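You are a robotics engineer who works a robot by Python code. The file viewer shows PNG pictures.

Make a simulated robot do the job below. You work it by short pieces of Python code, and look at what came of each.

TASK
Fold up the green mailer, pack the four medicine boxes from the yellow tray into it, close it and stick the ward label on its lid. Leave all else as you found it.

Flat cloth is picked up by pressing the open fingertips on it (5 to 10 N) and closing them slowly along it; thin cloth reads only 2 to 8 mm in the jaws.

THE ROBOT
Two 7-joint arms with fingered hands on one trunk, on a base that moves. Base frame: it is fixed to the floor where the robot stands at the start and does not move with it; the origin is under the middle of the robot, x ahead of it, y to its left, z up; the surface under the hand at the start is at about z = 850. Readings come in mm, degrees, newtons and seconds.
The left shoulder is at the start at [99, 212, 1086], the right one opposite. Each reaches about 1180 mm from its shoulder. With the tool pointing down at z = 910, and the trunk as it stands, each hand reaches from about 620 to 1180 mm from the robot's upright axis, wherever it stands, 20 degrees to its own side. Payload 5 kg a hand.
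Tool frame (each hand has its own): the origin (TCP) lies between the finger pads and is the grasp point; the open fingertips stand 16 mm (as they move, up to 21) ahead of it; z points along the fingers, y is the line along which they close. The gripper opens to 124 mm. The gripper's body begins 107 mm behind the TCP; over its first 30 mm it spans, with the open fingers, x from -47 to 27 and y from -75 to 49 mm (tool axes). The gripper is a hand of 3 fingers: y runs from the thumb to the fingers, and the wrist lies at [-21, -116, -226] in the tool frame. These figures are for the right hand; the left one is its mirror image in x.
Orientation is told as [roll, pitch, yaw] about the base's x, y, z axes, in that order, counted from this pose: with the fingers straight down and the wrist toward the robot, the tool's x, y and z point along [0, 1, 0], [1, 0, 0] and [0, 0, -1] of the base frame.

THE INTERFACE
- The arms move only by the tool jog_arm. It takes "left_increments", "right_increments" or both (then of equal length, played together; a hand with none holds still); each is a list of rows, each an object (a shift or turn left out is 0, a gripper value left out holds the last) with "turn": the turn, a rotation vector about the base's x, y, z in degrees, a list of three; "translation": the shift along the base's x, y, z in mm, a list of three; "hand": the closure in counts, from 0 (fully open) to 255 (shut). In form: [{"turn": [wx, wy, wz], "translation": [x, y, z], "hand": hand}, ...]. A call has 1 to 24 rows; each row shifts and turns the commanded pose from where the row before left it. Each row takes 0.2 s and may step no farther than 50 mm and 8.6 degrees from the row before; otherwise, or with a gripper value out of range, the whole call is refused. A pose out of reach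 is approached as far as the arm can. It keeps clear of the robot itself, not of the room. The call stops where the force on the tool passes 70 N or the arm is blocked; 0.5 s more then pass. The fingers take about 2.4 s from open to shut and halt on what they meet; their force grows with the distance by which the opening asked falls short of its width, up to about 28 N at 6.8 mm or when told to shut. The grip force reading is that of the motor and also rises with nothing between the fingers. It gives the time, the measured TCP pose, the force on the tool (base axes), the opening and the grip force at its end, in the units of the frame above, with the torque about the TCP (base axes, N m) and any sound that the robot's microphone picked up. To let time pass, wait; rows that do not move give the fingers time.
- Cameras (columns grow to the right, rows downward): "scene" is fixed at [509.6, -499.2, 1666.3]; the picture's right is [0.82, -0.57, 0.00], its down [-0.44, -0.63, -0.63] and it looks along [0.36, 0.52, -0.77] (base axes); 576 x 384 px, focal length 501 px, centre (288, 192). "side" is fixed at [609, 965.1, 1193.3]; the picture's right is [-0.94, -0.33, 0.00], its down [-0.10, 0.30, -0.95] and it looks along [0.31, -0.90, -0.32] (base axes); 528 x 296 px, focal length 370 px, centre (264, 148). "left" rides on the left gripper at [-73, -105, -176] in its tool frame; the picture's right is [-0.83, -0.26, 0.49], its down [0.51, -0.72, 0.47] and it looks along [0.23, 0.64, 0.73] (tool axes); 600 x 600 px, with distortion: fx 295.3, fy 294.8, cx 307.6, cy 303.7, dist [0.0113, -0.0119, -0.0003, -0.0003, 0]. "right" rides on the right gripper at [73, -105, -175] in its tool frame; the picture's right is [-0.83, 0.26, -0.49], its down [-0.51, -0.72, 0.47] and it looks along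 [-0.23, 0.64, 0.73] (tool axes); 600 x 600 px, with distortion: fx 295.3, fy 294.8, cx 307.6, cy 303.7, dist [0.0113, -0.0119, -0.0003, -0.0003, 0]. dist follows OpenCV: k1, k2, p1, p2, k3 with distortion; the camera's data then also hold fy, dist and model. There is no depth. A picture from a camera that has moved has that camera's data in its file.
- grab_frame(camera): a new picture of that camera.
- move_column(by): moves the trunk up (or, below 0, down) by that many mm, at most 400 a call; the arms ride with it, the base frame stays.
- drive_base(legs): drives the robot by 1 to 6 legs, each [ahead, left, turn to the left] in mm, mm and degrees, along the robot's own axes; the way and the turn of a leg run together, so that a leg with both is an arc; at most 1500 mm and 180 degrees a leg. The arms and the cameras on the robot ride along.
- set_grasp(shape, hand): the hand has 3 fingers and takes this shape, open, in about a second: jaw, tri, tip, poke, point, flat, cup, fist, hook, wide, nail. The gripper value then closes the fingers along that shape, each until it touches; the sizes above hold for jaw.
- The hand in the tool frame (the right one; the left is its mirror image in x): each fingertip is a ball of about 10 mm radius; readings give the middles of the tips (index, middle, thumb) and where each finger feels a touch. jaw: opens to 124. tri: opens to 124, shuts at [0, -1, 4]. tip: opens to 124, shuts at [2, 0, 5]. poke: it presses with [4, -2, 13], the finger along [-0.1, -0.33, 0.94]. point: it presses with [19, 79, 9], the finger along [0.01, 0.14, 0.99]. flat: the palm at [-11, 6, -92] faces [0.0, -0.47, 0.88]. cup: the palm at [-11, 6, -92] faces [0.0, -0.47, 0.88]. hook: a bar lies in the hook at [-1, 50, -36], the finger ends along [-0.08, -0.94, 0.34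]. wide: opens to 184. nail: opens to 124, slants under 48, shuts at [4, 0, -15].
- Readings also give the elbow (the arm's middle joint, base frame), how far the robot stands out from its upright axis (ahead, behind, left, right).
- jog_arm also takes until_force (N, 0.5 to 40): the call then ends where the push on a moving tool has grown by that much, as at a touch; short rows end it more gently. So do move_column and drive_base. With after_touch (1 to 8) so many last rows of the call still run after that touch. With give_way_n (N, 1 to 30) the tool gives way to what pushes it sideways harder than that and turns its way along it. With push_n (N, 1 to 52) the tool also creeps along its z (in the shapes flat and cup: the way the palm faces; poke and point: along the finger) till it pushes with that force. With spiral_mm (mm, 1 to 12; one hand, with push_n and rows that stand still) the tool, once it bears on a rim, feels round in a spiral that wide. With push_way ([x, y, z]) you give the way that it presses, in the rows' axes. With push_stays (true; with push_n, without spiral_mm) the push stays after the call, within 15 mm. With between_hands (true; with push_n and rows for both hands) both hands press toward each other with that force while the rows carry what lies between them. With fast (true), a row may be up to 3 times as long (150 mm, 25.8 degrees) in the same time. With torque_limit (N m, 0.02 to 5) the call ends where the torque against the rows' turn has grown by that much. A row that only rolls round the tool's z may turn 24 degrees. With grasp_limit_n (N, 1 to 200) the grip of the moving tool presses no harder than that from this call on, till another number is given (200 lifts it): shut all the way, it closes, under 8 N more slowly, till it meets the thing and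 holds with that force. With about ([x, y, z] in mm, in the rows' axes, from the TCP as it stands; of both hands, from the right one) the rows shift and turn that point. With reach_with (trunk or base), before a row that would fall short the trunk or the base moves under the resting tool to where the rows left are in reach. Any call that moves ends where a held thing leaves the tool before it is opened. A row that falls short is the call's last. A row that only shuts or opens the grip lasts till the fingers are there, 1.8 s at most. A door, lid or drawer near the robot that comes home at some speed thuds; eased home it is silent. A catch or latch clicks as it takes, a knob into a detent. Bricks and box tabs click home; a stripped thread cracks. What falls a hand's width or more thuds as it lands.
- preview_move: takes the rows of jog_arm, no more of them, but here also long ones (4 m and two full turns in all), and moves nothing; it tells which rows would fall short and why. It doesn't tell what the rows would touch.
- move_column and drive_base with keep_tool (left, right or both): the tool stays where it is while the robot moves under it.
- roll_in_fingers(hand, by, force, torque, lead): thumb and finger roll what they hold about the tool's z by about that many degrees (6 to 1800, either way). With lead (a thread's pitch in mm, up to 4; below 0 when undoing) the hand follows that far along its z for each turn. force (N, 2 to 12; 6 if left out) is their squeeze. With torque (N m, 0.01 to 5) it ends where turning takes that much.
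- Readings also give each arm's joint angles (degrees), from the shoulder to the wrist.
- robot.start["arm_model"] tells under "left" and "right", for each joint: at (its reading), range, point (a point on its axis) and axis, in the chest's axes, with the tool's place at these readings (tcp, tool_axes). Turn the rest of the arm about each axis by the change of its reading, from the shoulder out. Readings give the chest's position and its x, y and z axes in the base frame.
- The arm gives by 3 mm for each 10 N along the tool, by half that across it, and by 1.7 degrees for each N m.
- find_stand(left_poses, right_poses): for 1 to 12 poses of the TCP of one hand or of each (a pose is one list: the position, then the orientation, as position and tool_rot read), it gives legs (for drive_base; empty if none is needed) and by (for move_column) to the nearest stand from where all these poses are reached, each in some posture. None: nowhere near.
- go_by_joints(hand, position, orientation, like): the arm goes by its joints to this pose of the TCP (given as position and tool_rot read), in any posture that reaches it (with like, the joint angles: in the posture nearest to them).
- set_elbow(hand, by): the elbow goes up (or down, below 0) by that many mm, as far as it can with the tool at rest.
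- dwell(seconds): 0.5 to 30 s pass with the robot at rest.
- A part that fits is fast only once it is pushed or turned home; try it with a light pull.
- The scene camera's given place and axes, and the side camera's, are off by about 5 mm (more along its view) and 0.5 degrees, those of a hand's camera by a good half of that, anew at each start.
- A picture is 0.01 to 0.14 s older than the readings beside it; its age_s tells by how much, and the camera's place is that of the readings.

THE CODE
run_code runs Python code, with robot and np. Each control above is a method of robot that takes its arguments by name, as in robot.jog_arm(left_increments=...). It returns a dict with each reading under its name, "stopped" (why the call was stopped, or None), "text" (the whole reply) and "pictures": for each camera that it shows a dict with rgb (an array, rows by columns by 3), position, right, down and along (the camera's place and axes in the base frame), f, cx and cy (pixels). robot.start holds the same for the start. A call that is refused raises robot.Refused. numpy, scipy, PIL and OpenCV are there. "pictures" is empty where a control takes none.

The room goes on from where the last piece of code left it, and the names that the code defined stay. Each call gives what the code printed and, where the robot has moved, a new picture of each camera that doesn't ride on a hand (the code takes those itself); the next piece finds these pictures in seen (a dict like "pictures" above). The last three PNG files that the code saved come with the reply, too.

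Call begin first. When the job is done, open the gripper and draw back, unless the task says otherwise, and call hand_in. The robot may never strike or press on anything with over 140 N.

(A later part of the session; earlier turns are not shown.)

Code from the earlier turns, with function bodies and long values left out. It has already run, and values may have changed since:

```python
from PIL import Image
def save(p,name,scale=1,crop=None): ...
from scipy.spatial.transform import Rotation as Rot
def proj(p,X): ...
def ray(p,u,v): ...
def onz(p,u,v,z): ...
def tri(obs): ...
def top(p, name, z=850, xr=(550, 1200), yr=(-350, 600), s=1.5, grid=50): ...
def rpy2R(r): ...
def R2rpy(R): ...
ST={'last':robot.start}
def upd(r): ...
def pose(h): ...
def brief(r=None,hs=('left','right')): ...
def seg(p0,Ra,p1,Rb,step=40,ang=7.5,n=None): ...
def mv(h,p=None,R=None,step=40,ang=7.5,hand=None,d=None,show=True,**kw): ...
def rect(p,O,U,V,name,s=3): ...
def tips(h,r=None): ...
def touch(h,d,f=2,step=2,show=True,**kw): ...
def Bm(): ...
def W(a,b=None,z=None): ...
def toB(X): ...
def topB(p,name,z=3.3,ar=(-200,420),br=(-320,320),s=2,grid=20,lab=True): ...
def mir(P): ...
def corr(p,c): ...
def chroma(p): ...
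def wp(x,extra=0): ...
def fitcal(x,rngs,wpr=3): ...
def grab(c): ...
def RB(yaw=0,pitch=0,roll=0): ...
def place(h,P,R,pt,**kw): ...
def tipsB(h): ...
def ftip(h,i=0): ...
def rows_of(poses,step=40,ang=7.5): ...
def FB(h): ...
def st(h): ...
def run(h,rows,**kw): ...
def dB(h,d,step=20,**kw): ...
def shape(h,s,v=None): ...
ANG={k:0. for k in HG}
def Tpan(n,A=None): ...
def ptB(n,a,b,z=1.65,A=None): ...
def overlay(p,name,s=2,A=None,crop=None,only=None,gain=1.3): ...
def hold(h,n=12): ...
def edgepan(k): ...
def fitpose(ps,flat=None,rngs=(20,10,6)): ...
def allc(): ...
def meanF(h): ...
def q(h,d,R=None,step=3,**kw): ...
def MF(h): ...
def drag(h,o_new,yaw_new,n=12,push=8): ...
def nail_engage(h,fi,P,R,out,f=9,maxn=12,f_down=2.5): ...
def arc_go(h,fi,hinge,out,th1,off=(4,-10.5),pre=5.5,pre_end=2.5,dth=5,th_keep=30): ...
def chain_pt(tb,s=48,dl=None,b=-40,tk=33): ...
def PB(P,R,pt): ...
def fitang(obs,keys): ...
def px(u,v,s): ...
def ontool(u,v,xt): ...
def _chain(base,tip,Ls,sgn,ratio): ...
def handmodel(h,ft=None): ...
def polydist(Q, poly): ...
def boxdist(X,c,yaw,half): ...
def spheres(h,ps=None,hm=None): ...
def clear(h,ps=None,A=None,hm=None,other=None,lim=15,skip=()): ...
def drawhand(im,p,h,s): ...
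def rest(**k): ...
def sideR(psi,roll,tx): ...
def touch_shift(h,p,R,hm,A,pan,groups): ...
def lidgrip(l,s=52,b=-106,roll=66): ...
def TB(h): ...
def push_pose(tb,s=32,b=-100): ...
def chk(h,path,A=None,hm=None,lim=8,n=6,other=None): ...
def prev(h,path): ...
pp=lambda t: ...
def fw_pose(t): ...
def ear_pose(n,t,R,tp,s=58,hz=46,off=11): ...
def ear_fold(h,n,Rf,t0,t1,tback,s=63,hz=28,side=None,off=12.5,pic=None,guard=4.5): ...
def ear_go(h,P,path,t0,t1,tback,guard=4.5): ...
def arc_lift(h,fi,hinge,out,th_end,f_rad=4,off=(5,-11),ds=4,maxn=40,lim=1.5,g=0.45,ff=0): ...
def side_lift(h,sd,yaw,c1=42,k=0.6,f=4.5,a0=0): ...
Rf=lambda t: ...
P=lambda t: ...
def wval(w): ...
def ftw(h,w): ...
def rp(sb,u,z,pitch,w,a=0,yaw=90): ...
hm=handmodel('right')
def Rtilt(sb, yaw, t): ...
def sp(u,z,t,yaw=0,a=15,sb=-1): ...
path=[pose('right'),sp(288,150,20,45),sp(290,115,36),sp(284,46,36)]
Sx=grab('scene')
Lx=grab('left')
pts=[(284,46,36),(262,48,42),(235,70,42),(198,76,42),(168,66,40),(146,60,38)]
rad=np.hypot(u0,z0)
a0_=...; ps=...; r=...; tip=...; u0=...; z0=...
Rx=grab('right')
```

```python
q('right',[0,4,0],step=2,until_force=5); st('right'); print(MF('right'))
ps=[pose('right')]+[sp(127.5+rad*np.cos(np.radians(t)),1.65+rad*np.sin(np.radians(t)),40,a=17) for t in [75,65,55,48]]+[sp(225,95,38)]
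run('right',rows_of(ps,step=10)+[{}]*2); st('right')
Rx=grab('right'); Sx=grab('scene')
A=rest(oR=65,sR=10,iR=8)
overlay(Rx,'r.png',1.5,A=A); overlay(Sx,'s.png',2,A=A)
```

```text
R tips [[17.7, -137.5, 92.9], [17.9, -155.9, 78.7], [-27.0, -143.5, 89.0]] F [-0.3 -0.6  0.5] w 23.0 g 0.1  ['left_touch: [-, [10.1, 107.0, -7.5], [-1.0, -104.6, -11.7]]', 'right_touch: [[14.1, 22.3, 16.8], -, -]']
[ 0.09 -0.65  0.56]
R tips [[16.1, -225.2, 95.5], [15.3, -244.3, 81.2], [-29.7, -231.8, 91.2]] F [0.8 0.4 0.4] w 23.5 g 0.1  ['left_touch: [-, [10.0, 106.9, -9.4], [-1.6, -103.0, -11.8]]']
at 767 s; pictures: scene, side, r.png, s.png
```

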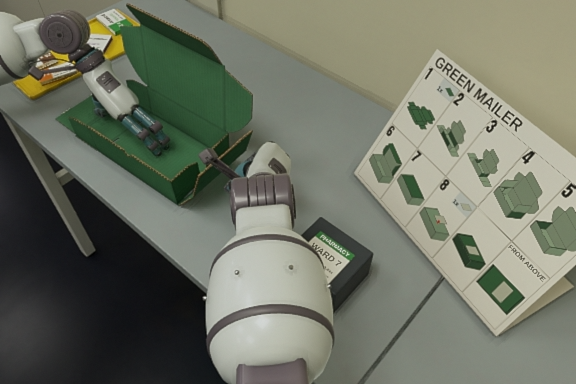

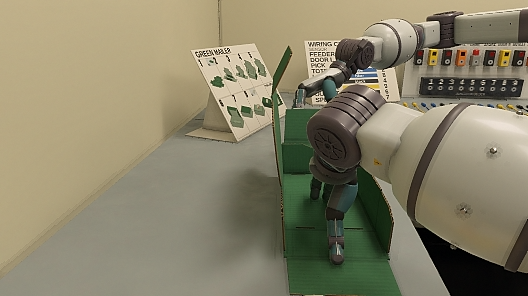

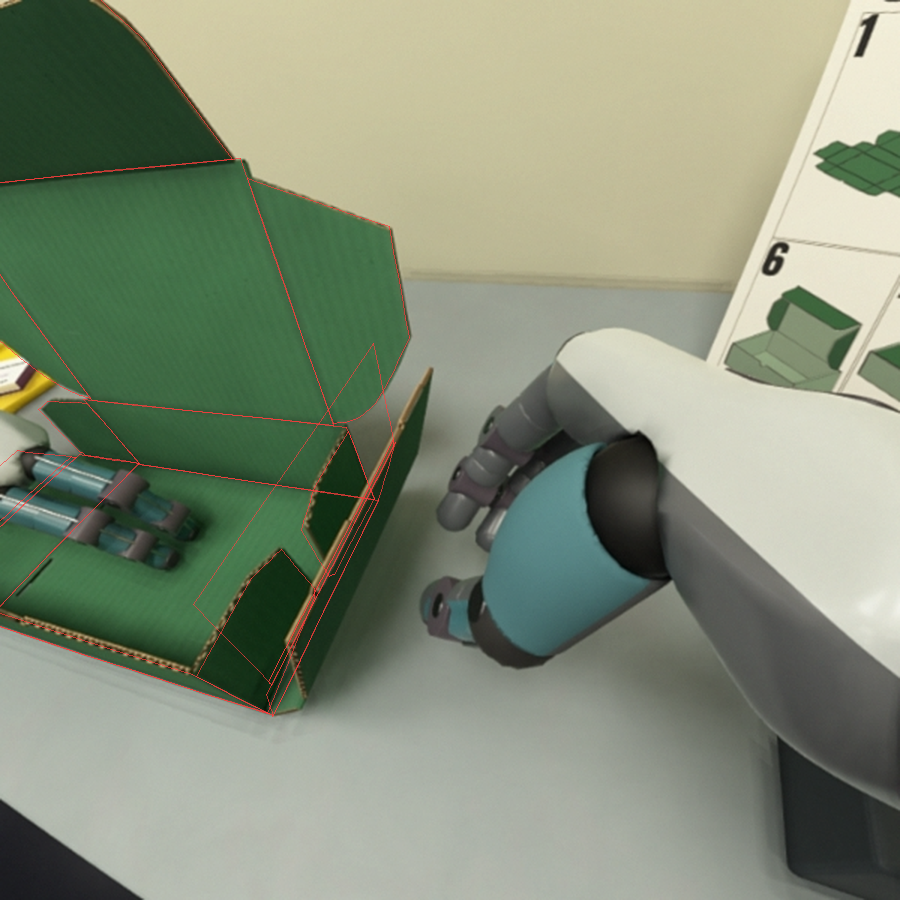

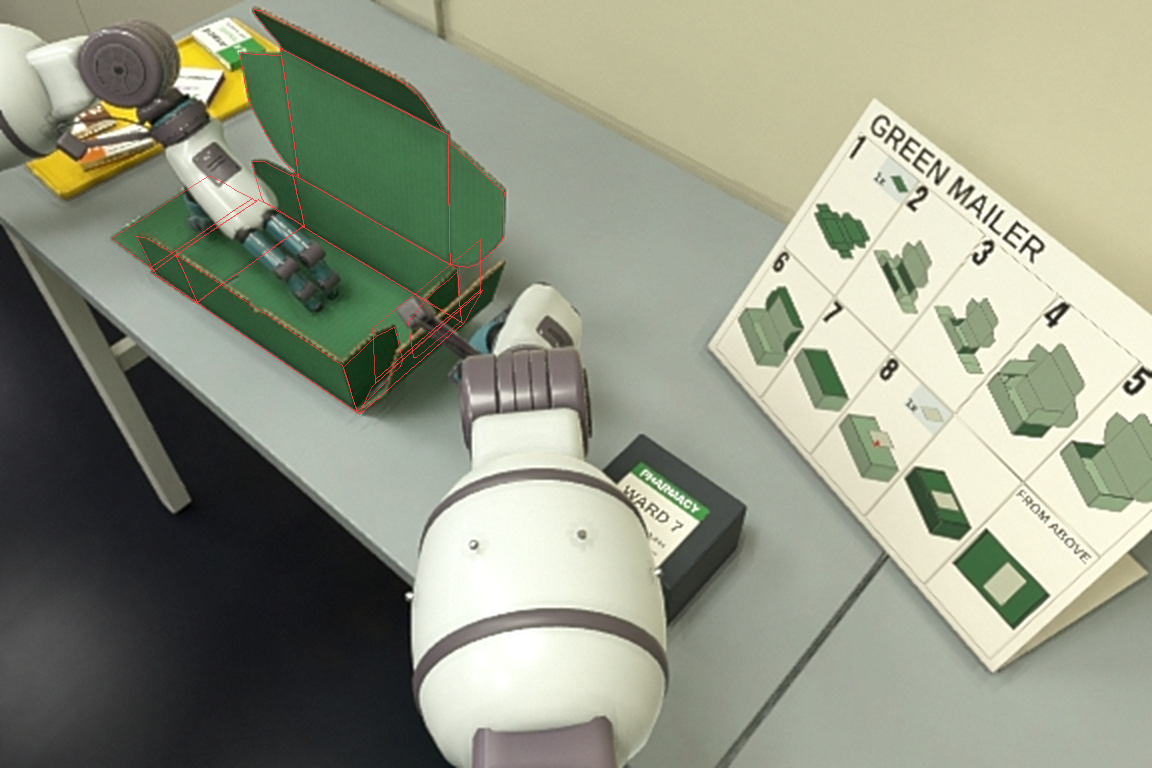

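```python
def px15(u,v): return px(u,v,1.5)
print(px15(289,643))
obs=[(Rx,*px15(289,643),'iR',-73,-289.5),(Rx,*px15(432,370),'iR',73,-289.5),(Rx,*px15(303,705),'oR',-80,-206.5),(Sx,*px(503,263,2),'iR',73,-289.5)]
fitang(obs,['oR','sR','iR'])
def chain2(o,psi,s):
    e=lambda t: np.array([np.cos(np.radians(t)),np.sin(np.radians(t))])
    c=np.array([127.5,1.65])+79*e(o)+7*e((o+psi)/2)
    return c+s*e(psi)+11.3*e(psi-90)
def roll_state(o,psi,s,Tz=None,pitch=-35,w=56,Tu=140.3):
    F_=chain2(o,psi,s)
    if Tz is not None:
        d=np.array([Tu,Tz])-F_; pitch=np.degrees(np.arctan2(d[1],d[0])); w=np.linalg.norm(d)-20.5
    return F_,pitch,w
RS=[(52,72,48,None),(64,92,48,None),(76,116,48,None),(85,135,48,None),(89,152,48,None),(90,166,49,66),(90,180,50,64),(90,195,50,63),(90,210,50,60),(90,225,50,56),(90,240,50,50),(90,252,50,43),(90,262,50,37),(90,270,50,33)]
def hh(h,ps,hm):
    o='left' if h=='right' else 'right'
    n1,c1=hm; P1=ps[0]+c1[:,:3]@ps[1].T
    n2,c2=handmodel(o); po=pose(o); P2=po[0]+c2[:,:3]@po[1].T
    D_=np.linalg.norm(P1[:,None]-P2[None],axis=2)-c1[:,3][:,None]-c2[:,3][None]
    i,j=np.unravel_index(D_.argmin(),D_.shape); return round(D_[i,j]),n1[i],n2[j]
for o,psi,s,Tz in RS:
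    F_,pit,w=roll_state(o,psi,s,Tz)
    ps=rp(-1,F_[0],F_[1],pit,w,a=-6,yaw=88); hm_=handmodel('right',ftw('right',w))
    A=rest(oR=o,sR=(psi-o)/2,iR=(psi-o)/2)
    cl=clear('right',ps,A,hm_,lim=10)
    print(o,psi,F_,round(pit),round(w),hh('right',ps,hm_),{k:v for k,v in cl.items() if not(k[0][:3] in('mid',))})
```

```text
(192.16666666666666, 428.1666666666667)
{'oR': np.float64(53.0), 'sR': np.float64(-32.7), 'iR': np.float64(55.2)} [ 0.8 -0.8 -1.2  0.  -0.9  2.2  0.8  0.4]
52 72 [205.   112.24] -35 56 (206, np.str_('mid3'), np.str_('mid2')) {('idx2', 'iR'): -12.0, ('idx3', 'iR'): -11.0}
64 92 [173.2  127.87] -35 56 (181, np.str_('idx3'), np.str_('idx1')) {('idx2', 'iR'): -5.0, ('idx3', 'iR'): -4.0}
76 116 [134.99 133.36] -35 56 (147, np.str_('idx3'), np.str_('idx1')) {('idx2', 'iR'): 4.0, ('idx3', 'iR'): 0.0}
85 135 [106.04 128.86] -35 56 (119, np.str_('idx3'), np.str_('idx1')) {('idx3', 'iR'): 0.0}
89 152 [ 88.25 119.18] -35 56 (99, np.str_('idx3'), np.str_('idx1')) {('idx3', 'iR'): 0.0}
90 166 [ 78.38 108.98] -35 55 (86, np.str_('idx3'), np.str_('idx1')) {('th3', 'oR'): 1.0, ('th3', 'sR'): 7.0, ('idx3', 'iR'): 0.0}
90 180 [72.55 96.9 ] -26 55 (76, np.str_('idx3'), np.str_('idx1')) {('th3', 'oR'): 1.0, ('th3', 'sR'): 8.0, ('idx3', 'iR'): 0.0}
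90 195 [70.73 82.89] -16 52 (64, np.str_('idx2'), np.str_('idx1')) {('th3', 'oR'): 1.0, ('th3', 'sR'): 8.0, ('idx3', 'iR'): 0.0}
90 210 [72.49 68.94] -8 48 (58, np.str_('idx2'), np.str_('idx1')) {('th3', 'eBR'): 10.0, ('th3', 'oR'): 1.0, ('th3', 'sR'): 8.0, ('idx3', 'iR'): 0.0}
90 225 [77.69 55.96] 0 42 (54, np.str_('idx2'), np.str_('idx1')) {('th3', 'eFR'): 10.0, ('th3', 'eBR'): 10.0, ('th2', 'oR'): 8.0, ('th3', 'oR'): 1.0, ('th2', 'sR'): 8.0, ('th3', 'sR'): 7.0, ('idx3', 'iR'): 0.0}
90 240 [85.95 44.81] 5 34 (51, np.str_('idx1'), np.str_('idx1')) {('th3', 'eFR'): 10.0, ('th3', 'eBR'): 9.0, ('th2', 'oR'): 5.0, ('th3', 'oR'): 1.0, ('th2', 'sR'): 5.0, ('th3', 'sR'): 6.0, ('idx3', 'iR'): 0.0}
90 252 [94.39 37.68] 7 26 (55, np.str_('idx1'), np.str_('idx2')) {('th3', 'eFR'): 10.0, ('th3', 'eBR'): 9.0, ('th2', 'oR'): 5.0, ('th3', 'oR'): 0.0, ('th2', 'sR'): 5.0, ('th3', 'sR'): 8.0, ('idx3', 'iR'): 0.0}
90 262 [102.37  33.2 ] 6 18 (60, np.str_('idx1'), np.str_('idx2')) {('idx3', 'eFR'): 5.0, ('th3', 'eFR'): 10.0, ('th3', 'eBR'): 8.0, ('th2', 'oR'): 4.0, ('th3', 'oR'): 1.0, ('th2', 'sR'): 6.0, ('idx3', 'iR'): 0.0}
90 270 [109.2   30.65] 4 11 (67, np.str_('idx1'), np.str_('idx2')) {('idx3', 'eFR'): -2.0, ('th3', 'eFR'): 10.0, ('th3', 'eBR'): 8.0, ('idx3', 'oR'): 7.0, ('th2', 'oR'): 5.0, ('th3', 'oR'): 1.0, ('th2', 'sR'): 7.0, ('idx3', 'iR'): 0.0, ('th3', 'iR'): 8.0}
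at 767 s; pictures: none, as the robot has not moved
```

```python
ANG.update(oR=53,sR=11.5,iR=11)
def roll_rows(h,sb,states,a=-6,yaw=88,sub=3):
    rows=[]; pr=pose(h); wl=ST['last'][h+'_width']
    for F_,pit,w in states:
        ps=rp(sb,F_[0],F_[1],pit,w,a=a,yaw=yaw)
        rs=seg(pr[0],pr[1],ps[0],ps[1],7,3.5)
        if abs(w-wl)>=3.2:
            n=max(1,min(len(rs),int(abs(w-wl)/3.3)))
            for j,r_ in enumerate(rs):
                r_['hand']=wval(wl+(w-wl)*min(1,np.ceil((j+1)*n/len(rs))/n))
            wl=w
        rows+=rs; pr=ps
    return rows
hm56=handmodel('right',ftw('right',55))
path=[pose('right'),sp(250,110,30,30),rp(-1,245,110,-30,55,a=-6,yaw=88),rp(-1,228,103,-35,55,a=-6,yaw=88)]
chk('right',path,hm=hm56); prev('right',path)
```

```text
every row is in reach
at 767 s; pictures: scene, side
```

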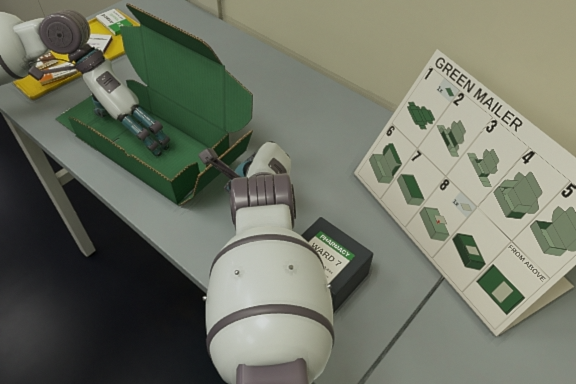

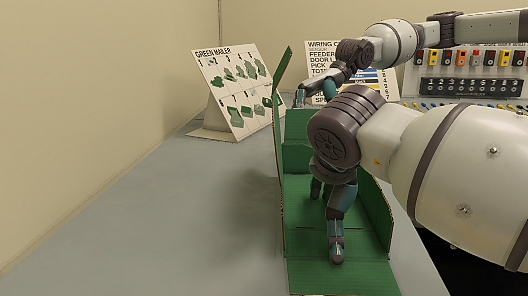

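```python
for p_,R_ in path[1:3]: mv('right',p_,R_,step=30,show=False)
shape('right','jaw',wval(55)); mv('right',*path[3],step=10,show=False); st('right')
S1=[roll_state(*x) for x in [(60,84,44,None),(66,95,45,None),(76,116,46,None),(85,135,47,None),(89,152,48,None),(90,166,49,66)]]
S1=[(F_,p_,55) for F_,p_,w in S1]
r=run('right',roll_rows('right',-1,S1)+[{}]*3,until_force=10); st('right'); print(MF('right'))
Rx=grab('right'); Lx=grab('left'); A=rest(oR=90,sR=38,iR=38)
overlay(Rx,'r.png',1.5,A=A); overlay(Lx,'l.png',1.5,A=A)
```

```text
R tips [[-13.6, -229.7, 102.4], [10.9, -231.0, 102.7], [-7.3, -293.5, 59.7]] F [ 0.4 -0.  -1.3] w 53.4 g 0.1  ['left_touch: [-, [10.3, 107.4, -8.7], [-1.4, -104.0, -11.8]]']
R tips [[-13.9, -77.2, 110.5], [8.4, -76.2, 110.8], [-8.2, -139.6, 66.6]] F [ 0.8 -0.5  2.6] w 54.7 g 0.0  ['left_touch: [-, [9.4, 107.0, -7.8], [-1.1, -103.2, -11.5]]', 'right_touch: [-, [-9.5, 36.1, 15.6], -]']
[ 0.46 -1.14  2.17]
at 781 s; pictures: scene, side, r.png, l.png
```

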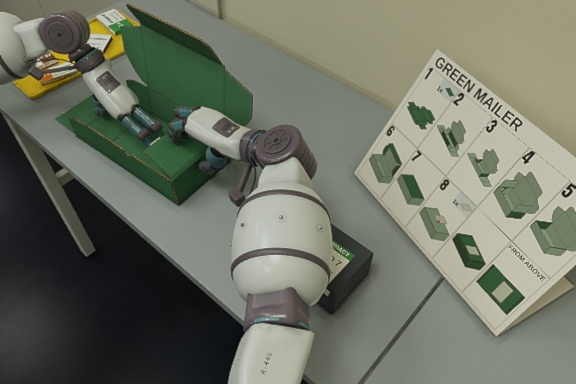

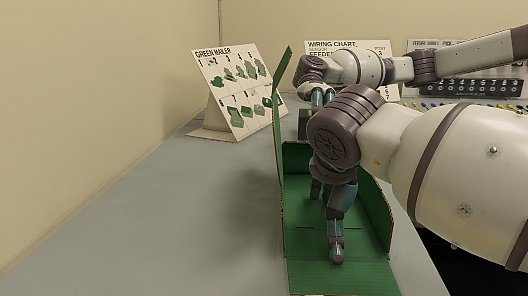

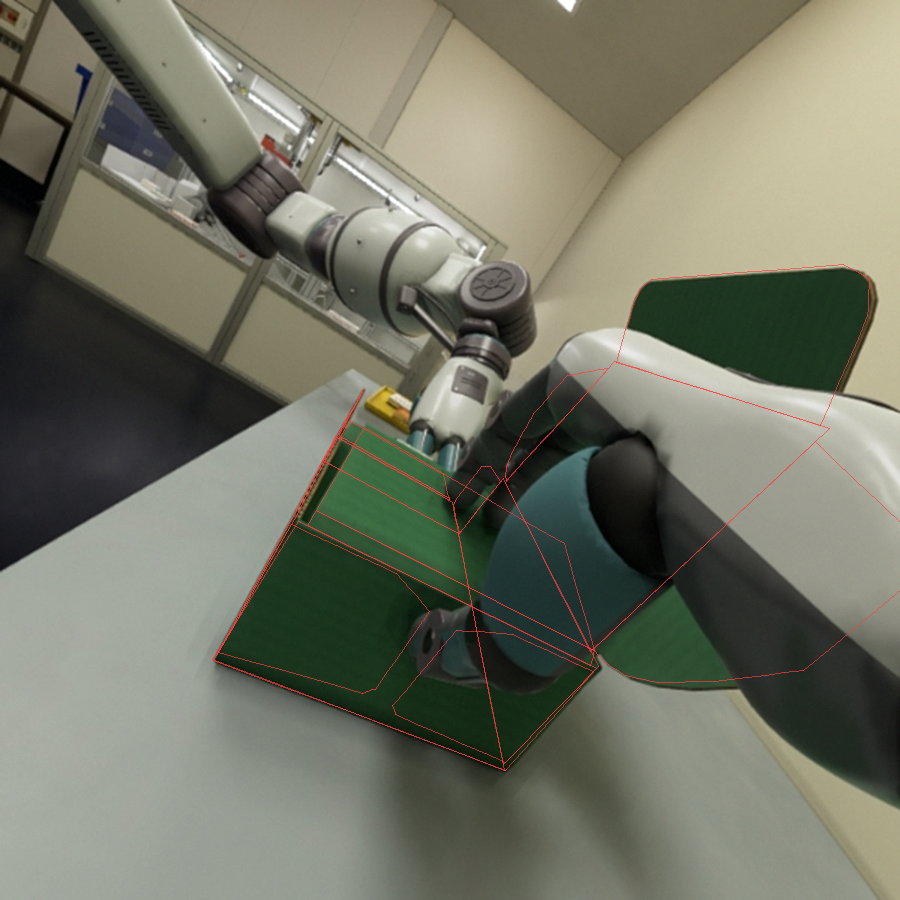

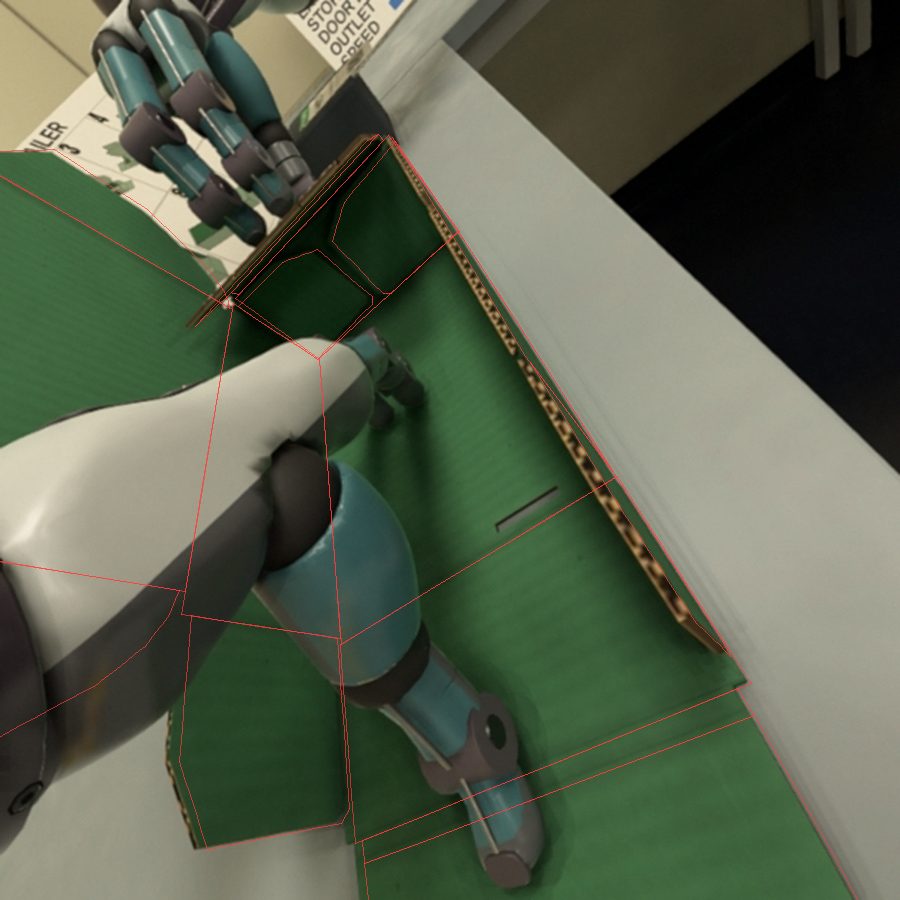

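```python
S2=[roll_state(*x) for x in [(90,180,50,64),(90,195,50,63)]]
r=run('right',roll_rows('right',-1,S2)+[{}]*3,until_force=10); st('right'); print(MF('right'))
if not r['stopped']:
    S2=[roll_state(*x) for x in [(90,210,50,60),(90,225,50,56)]]
    r=run('right',roll_rows('right',-1,S2)+[{}]*3,until_force=10); st('right'); print(MF('right'))
Rx=grab('right'); Lx=grab('left'); A=rest(oR=90,sR=67,iR=68)
overlay(Rx,'r.png',1.5,A=A); overlay(Lx,'l.png',1.5,A=A)
```

```text
R tips [[-13.4, -69.1, 82.4], [9.7, -69.3, 82.0], [-8.3, -142.7, 61.7]] F [ 0.1 -0.   1.5] w 54.7 g 0.0  ['left_touch: [-, [11.1, 106.9, -7.7], [-0.3, -102.9, -12.3]]', 'right_touch: [-, [-18.4, 34.6, 14.7], -]']
[0.46 0.64 2.  ]
R tips [[-15.8, -78.3, 57.9], [9.1, -76.8, 56.3], [-8.2, -139.4, 58.8]] F [-1.1  1.3  1. ] w 41.1 g 0.0 STOP stopped in row 9 (right hand): the held thing left the tool; the comma ['left_touch: [-, [9.9, 107.8, -7.9], [-0.8, -102.4, -12.5]]', 'right_touch: [-, [-21.8, 28.7, 16.0], -]']
[0.2  0.54 2.53]
at 786 s; pictures: scene, side, r.png, l.png
```

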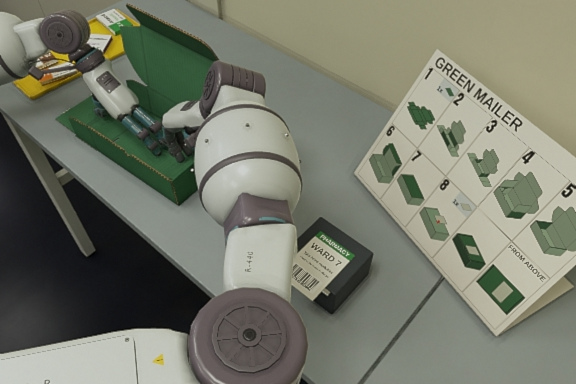

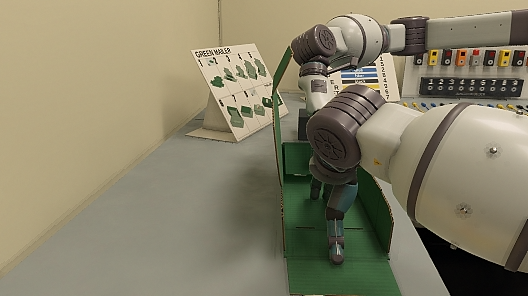

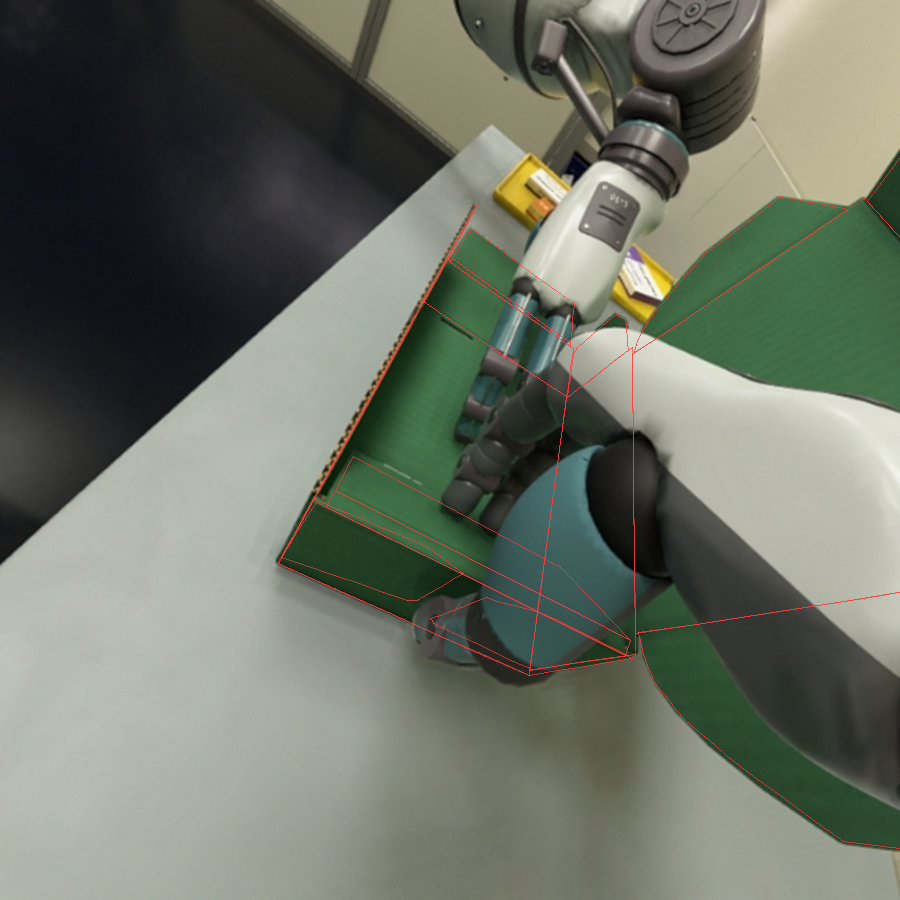

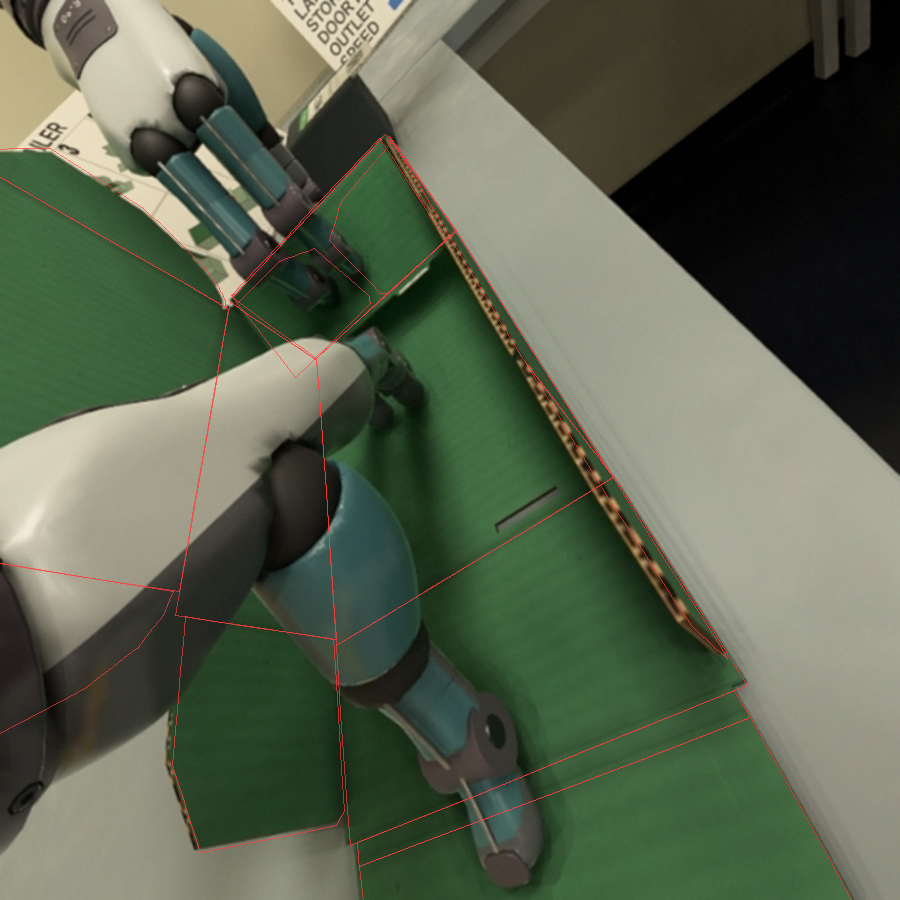

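```python
for x in [(90,240,50,50),(90,252,50,43),(90,261,50,38)]:
    r=run('right',roll_rows('right',-1,[roll_state(*x)])+[{}]*3,until_force=12); st('right'); print(MF('right'),ST['last'].get('sound'))
    if r['stopped'] and 'held thing' not in r['stopped']: break
Rx=grab('right'); Lx=grab('left'); A=rest(oR=90,sR=85,iR=86)
overlay(Rx,'r.png',1.5,A=A); overlay(Lx,'l.png',3,A=A,crop=(140,70,340,270))
```

```text
R tips [[-15.7, -88.4, 43.7], [8.2, -86.9, 45.7], [-8.6, -136.7, 50.0]] F [-0.1  0.7  1.9] w 32.7 g 3.5  ['left_touch: [-, [10.2, 106.0, -7.9], [-1.4, -103.8, -12.2]]', 'right_touch: [[8.0, 17.5, 9.0], [-16.6, 19.6, 11.1], [0.7, -14.7, 1.7]]']
[-0.02  0.98  2.05] None
R tips [[-13.9, -96.4, 38.1], [10.1, -94.6, 37.5], [-5.8, -136.4, 44.3]] F [-0.9  0.5  1.1] w 27.1 g 10.4  ['left_touch: [-, [10.0, 106.5, -8.0], [-1.9, -104.2, -11.9]]', 'right_touch: [[9.0, 14.3, 7.1], [-14.4, 14.7, 7.3], [0.3, -10.1, 2.5]]']
[-0.54  1.24  1.17] None
R tips [[-16.0, -98.5, 38.9], [9.1, -97.2, 40.2], [-8.0, -135.9, 45.4]] F [1.6 4.2 7.4] w 23.8 g 22.1  ['left_touch: [-, [10.2, 107.2, -7.8], [-1.3, -104.0, -11.9]]', 'right_touch: [[7.2, 14.1, 6.9], [-18.9, 17.6, 11.5], [0.0, -9.8, 1.6]]']
[1.92 4.2  7.66] None
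at 790 s; pictures: scene, side, r.png, l.png
```

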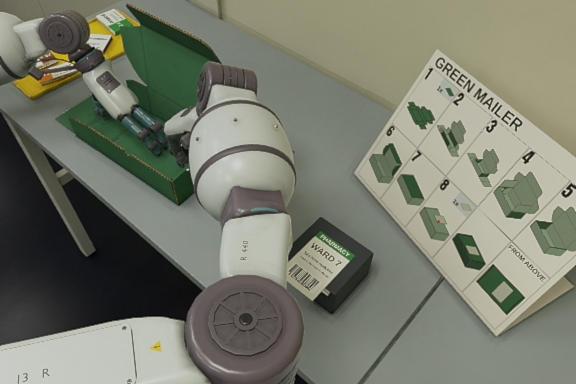

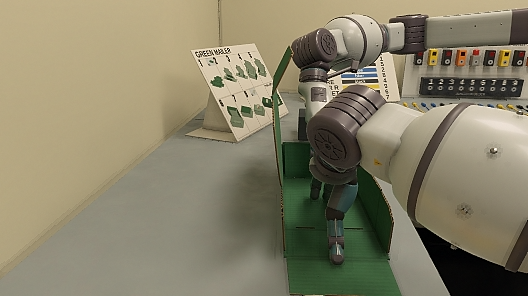

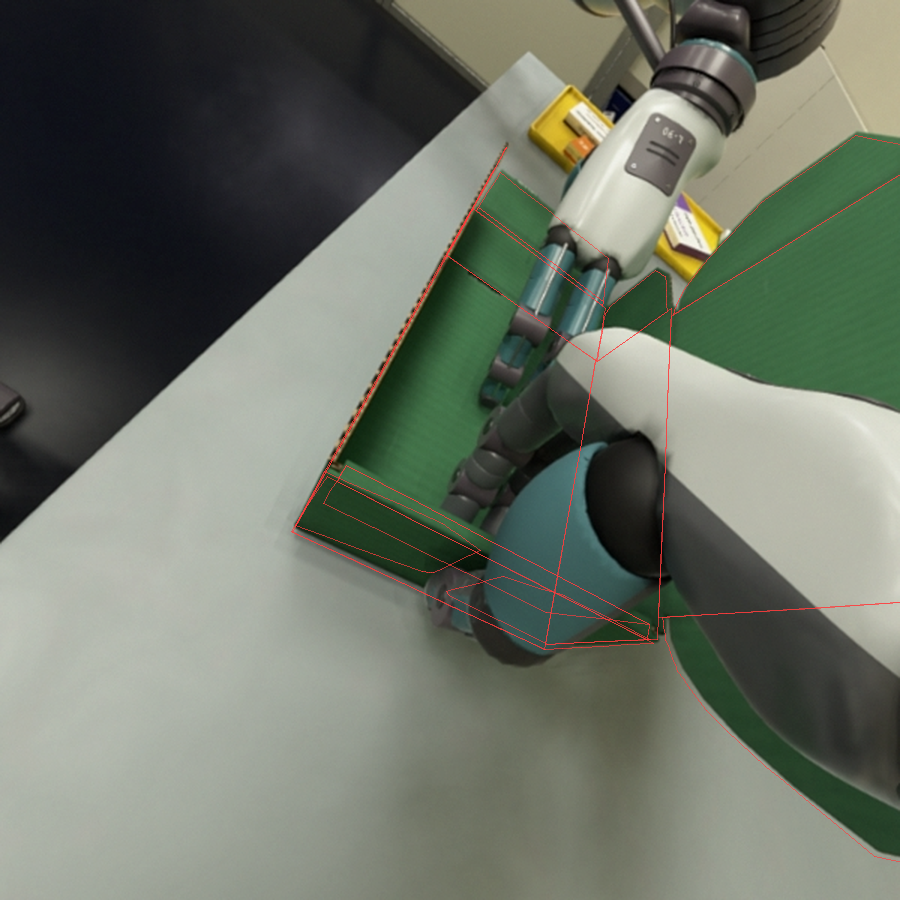

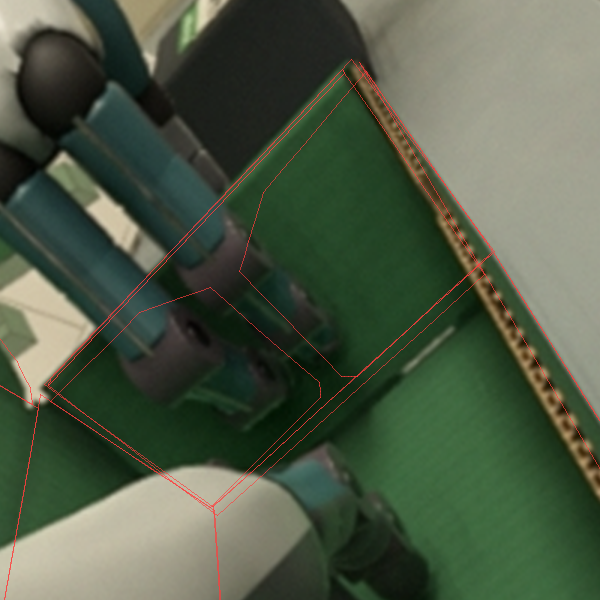

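```python
q('right',[0,1,2]); print(MF('right'))
r=upd(robot.jog_arm(right_increments=[{'hand':255}]+[{}]*4)); st('right'); print(MF('right')); print(r['text'][:900])
Lx=grab('left'); save(Lx,'l.png',4,crop=(170,80,320,230))
```

```text
[1.36 1.4  4.59]
R tips [[-14.8, -100.0, 39.8], [8.2, -98.4, 39.1], [-8.1, -136.0, 45.3]] F [1.2 0.4 4. ] w 24.3 g 22.2  ['left_touch: [-, [10.2, 106.9, -8.2], [-1.5, -102.8, -11.7]]', 'right_touch: [[7.6, 13.2, 6.4], [-18.1, 15.6, 10.7], [0.2, -10.2, 1.2]]']
[1.13 1.   4.13]
clock: 792.4
left_position: [698.2, 381.3, 841.7]
left_tool_rot: [5.7, -0.7, -72.9]
left_ft_force: [-0.1, 0.0, 25.2]
left_mean force: [-0.01, 0.45, 25.21]
left_still pressing with: 25
left_wrist_torque: [-0.11, -0.14, -0.03]
left_width: 183.9
left_grasp_force: 0.2
left_shape: wide
left_fingertips: [[-8.7, 101.3, -19.7], [14.8, 102.2, -17.8], [-0.1, -103.2, -19.1]]
left_touch: [-, [10.2, 106.9, -8.2], [-1.5, -102.8, -11.7]]
left_joint angles: [84.7, 45.3, -55.2, 94.2, 91.6, -70.3, -52.2]
left_elbow: [255.8, 650.5, 1011.7]
right_position: [757.5, 156.9, 895.6]
right_tool_rot: [-0.2, 6.6, 105.3]
right_ft_force: [1.0, 0.7, 4.0]
right_mean force: [0.78, 1.29, 4.13]
right_wrist_torque: [0.19, 0.03, 0.02]
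right_width: 24.3
right_grasp_force: 22.2
right_shape: jaw
right_fingertips: [[8.2, 18.4, 3.7], [-14.7, 20.9, 4.2], [0.2, -17.7, 2.3]]
right_touch: [[7.6, 13.2, 6.4], [-18.1, 15.6, 10.7], [0.2
at 792 s; pictures: scene, side, l.png
```

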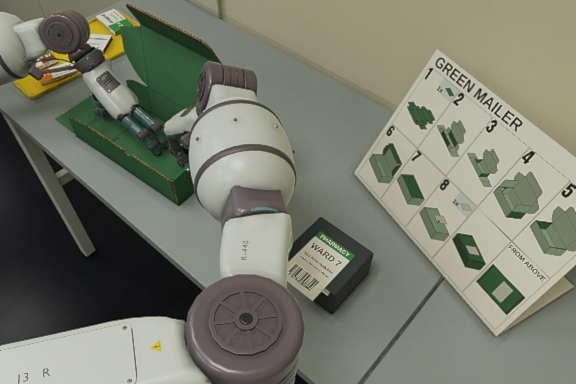

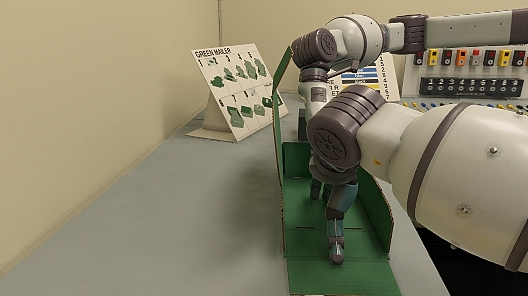

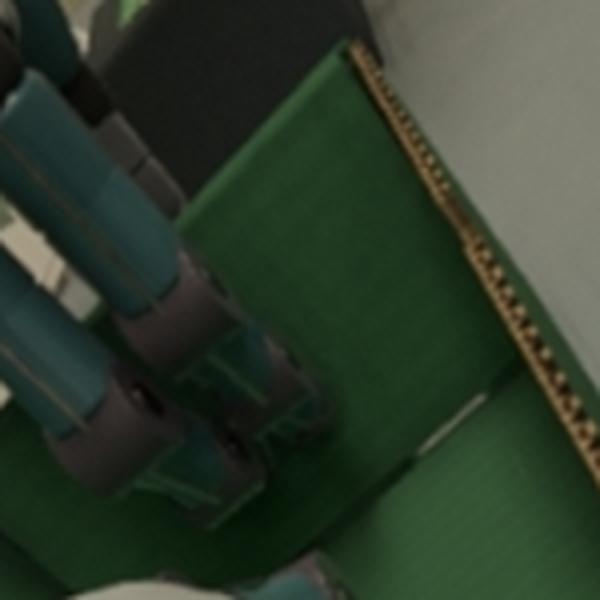

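```python
def ona(p,u,v,a):
    d=ray(p,u,v); d=d[1] if isinstance(d,tuple) else d
    o=toB(np.array(p['position'])); dd=Bm().T@d
    return o+dd*(a-o[0])/dd[0]
def c4(u,v,x0=170,y0=80,s=4): return (x0+(u+.5)/s-.5,y0+(v+.5)/s-.5)
print(ona(Lx,*c4(418,455),-27),ona(Lx,*c4(487,395),-57))
for z in (3.3,6,9): print(z,toB(onz(Lx,*c4(418,455),850+z)),toB(onz(Lx,*c4(487,395),850+z)))
Dx=grab('side'); Rx=grab('right')
def bright(p,name,crop,s,g=2.0,gam=0.7):
    im=np.array(p['rgb'],float)[crop[1]:crop[3],crop[0]:crop[2]]/255
    im=np.clip(im*g,0,1)**gam
    Image.fromarray((im*255).astype(np.uint8)).resize(((crop[2]-crop[0])*s,(crop[3]-crop[1])*s),Image.LANCZOS).save(name)
bright(Lx,'l.png',(170,80,320,230),6)
bright(Dx,'d.png',(270,120,370,200),9,g=1.5)
bright(Rx,'r.png',(180,280,460,450),4,g=1.5)
```

```text
[ -27.   -102.22    2.19] [-57.   -67.4   19.24]
3.3 [ -27.44 -100.      3.3 ] [-53.24 -99.35   3.3 ]
6 [-28.51 -94.57   6.  ] [-53.88 -93.94   6.  ]
9 [-29.7  -88.55   9.  ] [-54.58 -87.92   9.  ]
at 792 s; pictures: l.png, d.png, r.png
```

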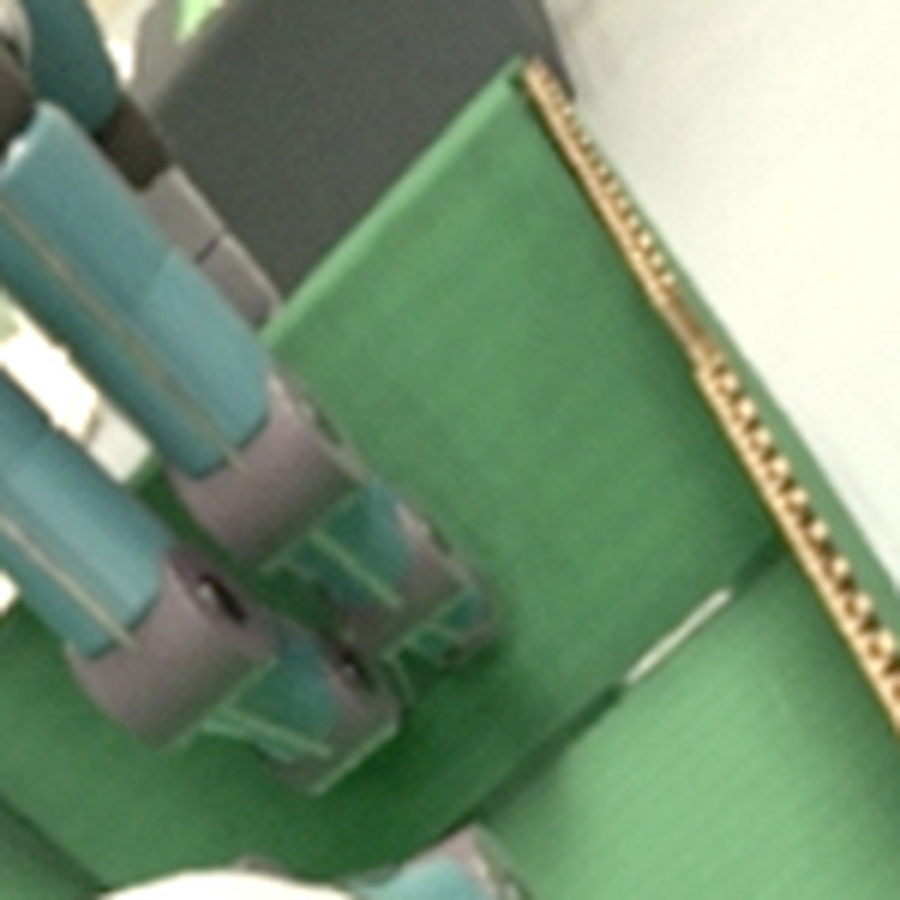

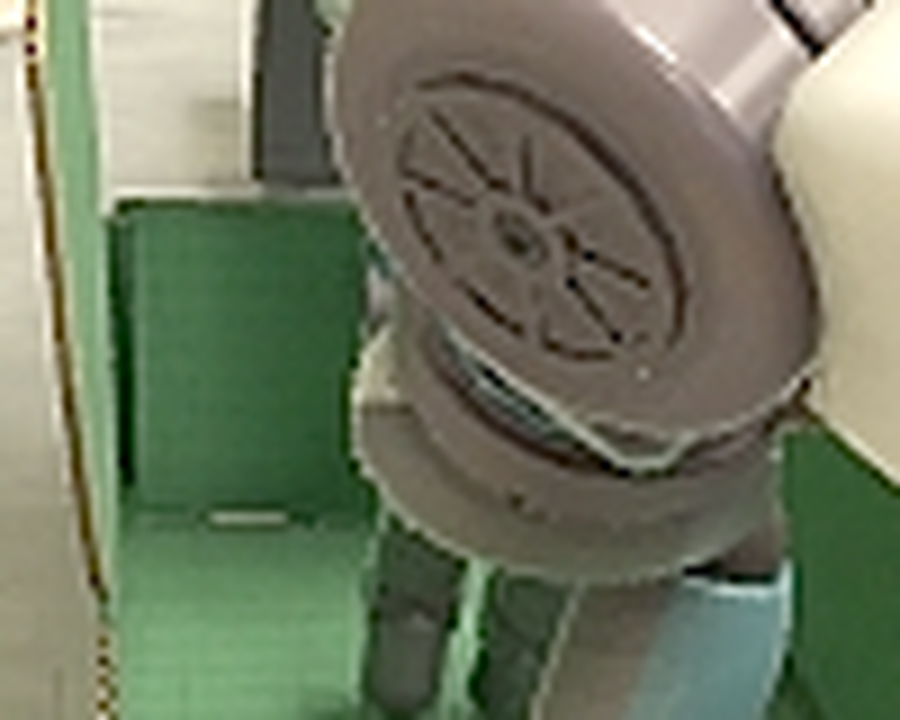

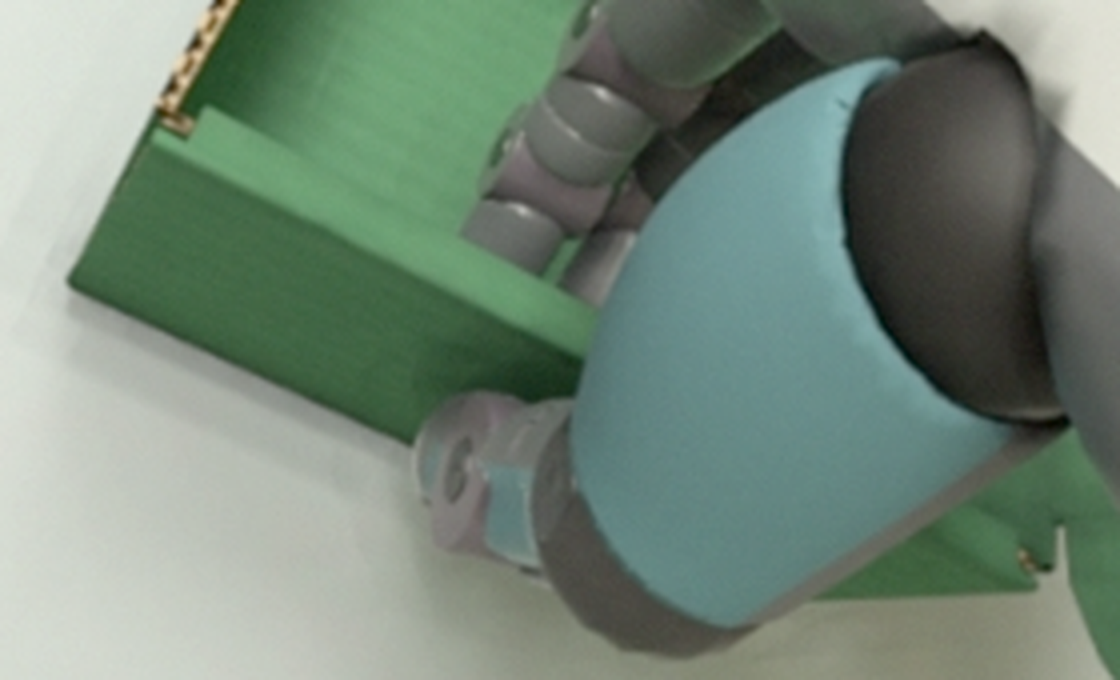

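```python
def tip_about_thumb(h,sb,deg,d=(0,0,0)):
    p0,Ra=pose(h); tp=ftip(h,2)+[0,7,0]; c=p0+Ra@tp
    Rn=Rot.from_rotvec(Bm()[:,0]*(-sb)*deg,degrees=True).as_matrix()@Ra
    rows=seg(p0,Ra,c-Rn@tp+Bm()@np.array(d,float),Rn,3,2)
    r=run(h,rows+[{}]*3); l=ST['last']
    print(tipsB(h).tolist(),'w',l[h+'_width'],'g',l[h+'_grasp_force'],'F',MF(h),'T',l[h+'_wrist_torque'],l[h+'_tool_rot'],r['stopped'],[x for x in r['text'].split('\n') if 'sound' in x or 'click' in x])
    return r
for k in range(3):
    F_=MF('right')
    tip_about_thumb('right',-1,4,d=(0,np.clip(F_[1]*0.15,-2,2),np.clip(F_[2]*0.3,-1,1.5)))
```

```text
[[-13.9, -99.6, 39.9], [9.7, -99.3, 39.6], [-6.7, -134.6, 43.2]] w 24.0 g 21.4 F [-1.16 -2.38  0.75] T [0.01, 0.01, 0.01] [-0.1, 2.9, 105.4] None []
[[-16.0, -102.6, 40.8], [9.0, -100.6, 41.6], [-8.4, -136.2, 42.4]] w 21.3 g 22.2 F [ 0.25 -2.56  0.41] T [0.02, -0.03, 0.0] [0.2, -1.1, 105.4] None []
[[-15.6, -104.0, 42.9], [9.4, -102.0, 44.0], [-8.0, -137.6, 42.3]] w 20.8 g 21.6 F [ 1.03 -3.3   0.72] T [-0.07, -0.03, 0.04] [0.2, -5.0, 105.5] None []
at 796 s; pictures: scene, side
```

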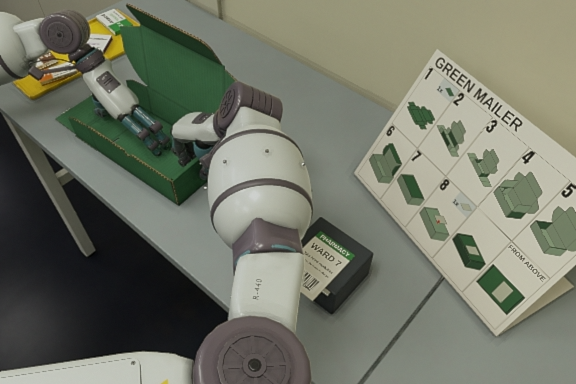

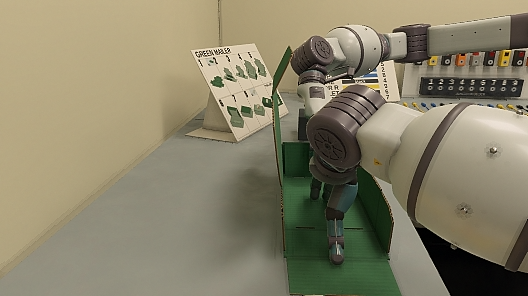

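```python
for k in range(2):
    F_=MF('right')
    tip_about_thumb('right',-1,4,d=(0,np.clip(F_[1]*0.25,-2,2),np.clip(F_[2]*0.3,-1,1.5)))
print(ST['last']['right_touch'])
Lx=grab('left'); Rx=grab('right')
bright(Lx,'l.png',(170,80,320,230),6)
bright(Rx,'r.png',(140,280,460,480),3,g=1.5)
```

```text
[[-14.9, -105.2, 44.9], [10.4, -106.0, 44.8], [-6.4, -137.7, 42.6]] w 18.6 g 22.0 F [ 0.66 -1.57 -0.07] T [-0.07, -0.04, -0.01] [0.4, -9.0, 105.5] None []
[[-15.9, -105.6, 47.3], [9.9, -104.8, 46.7], [-7.8, -135.6, 42.0]] w 17.7 g 21.9 F [ 1.96 -1.31 -0.06] T [-0.13, -0.01, 0.01] [0.6, -13.2, 105.6] None []
[[7.6, 10.1, 4.3], [-16.3, 9.5, 3.4], [-1.1, -6.3, 5.1]]
at 799 s; pictures: scene, side, l.png, r.png
```

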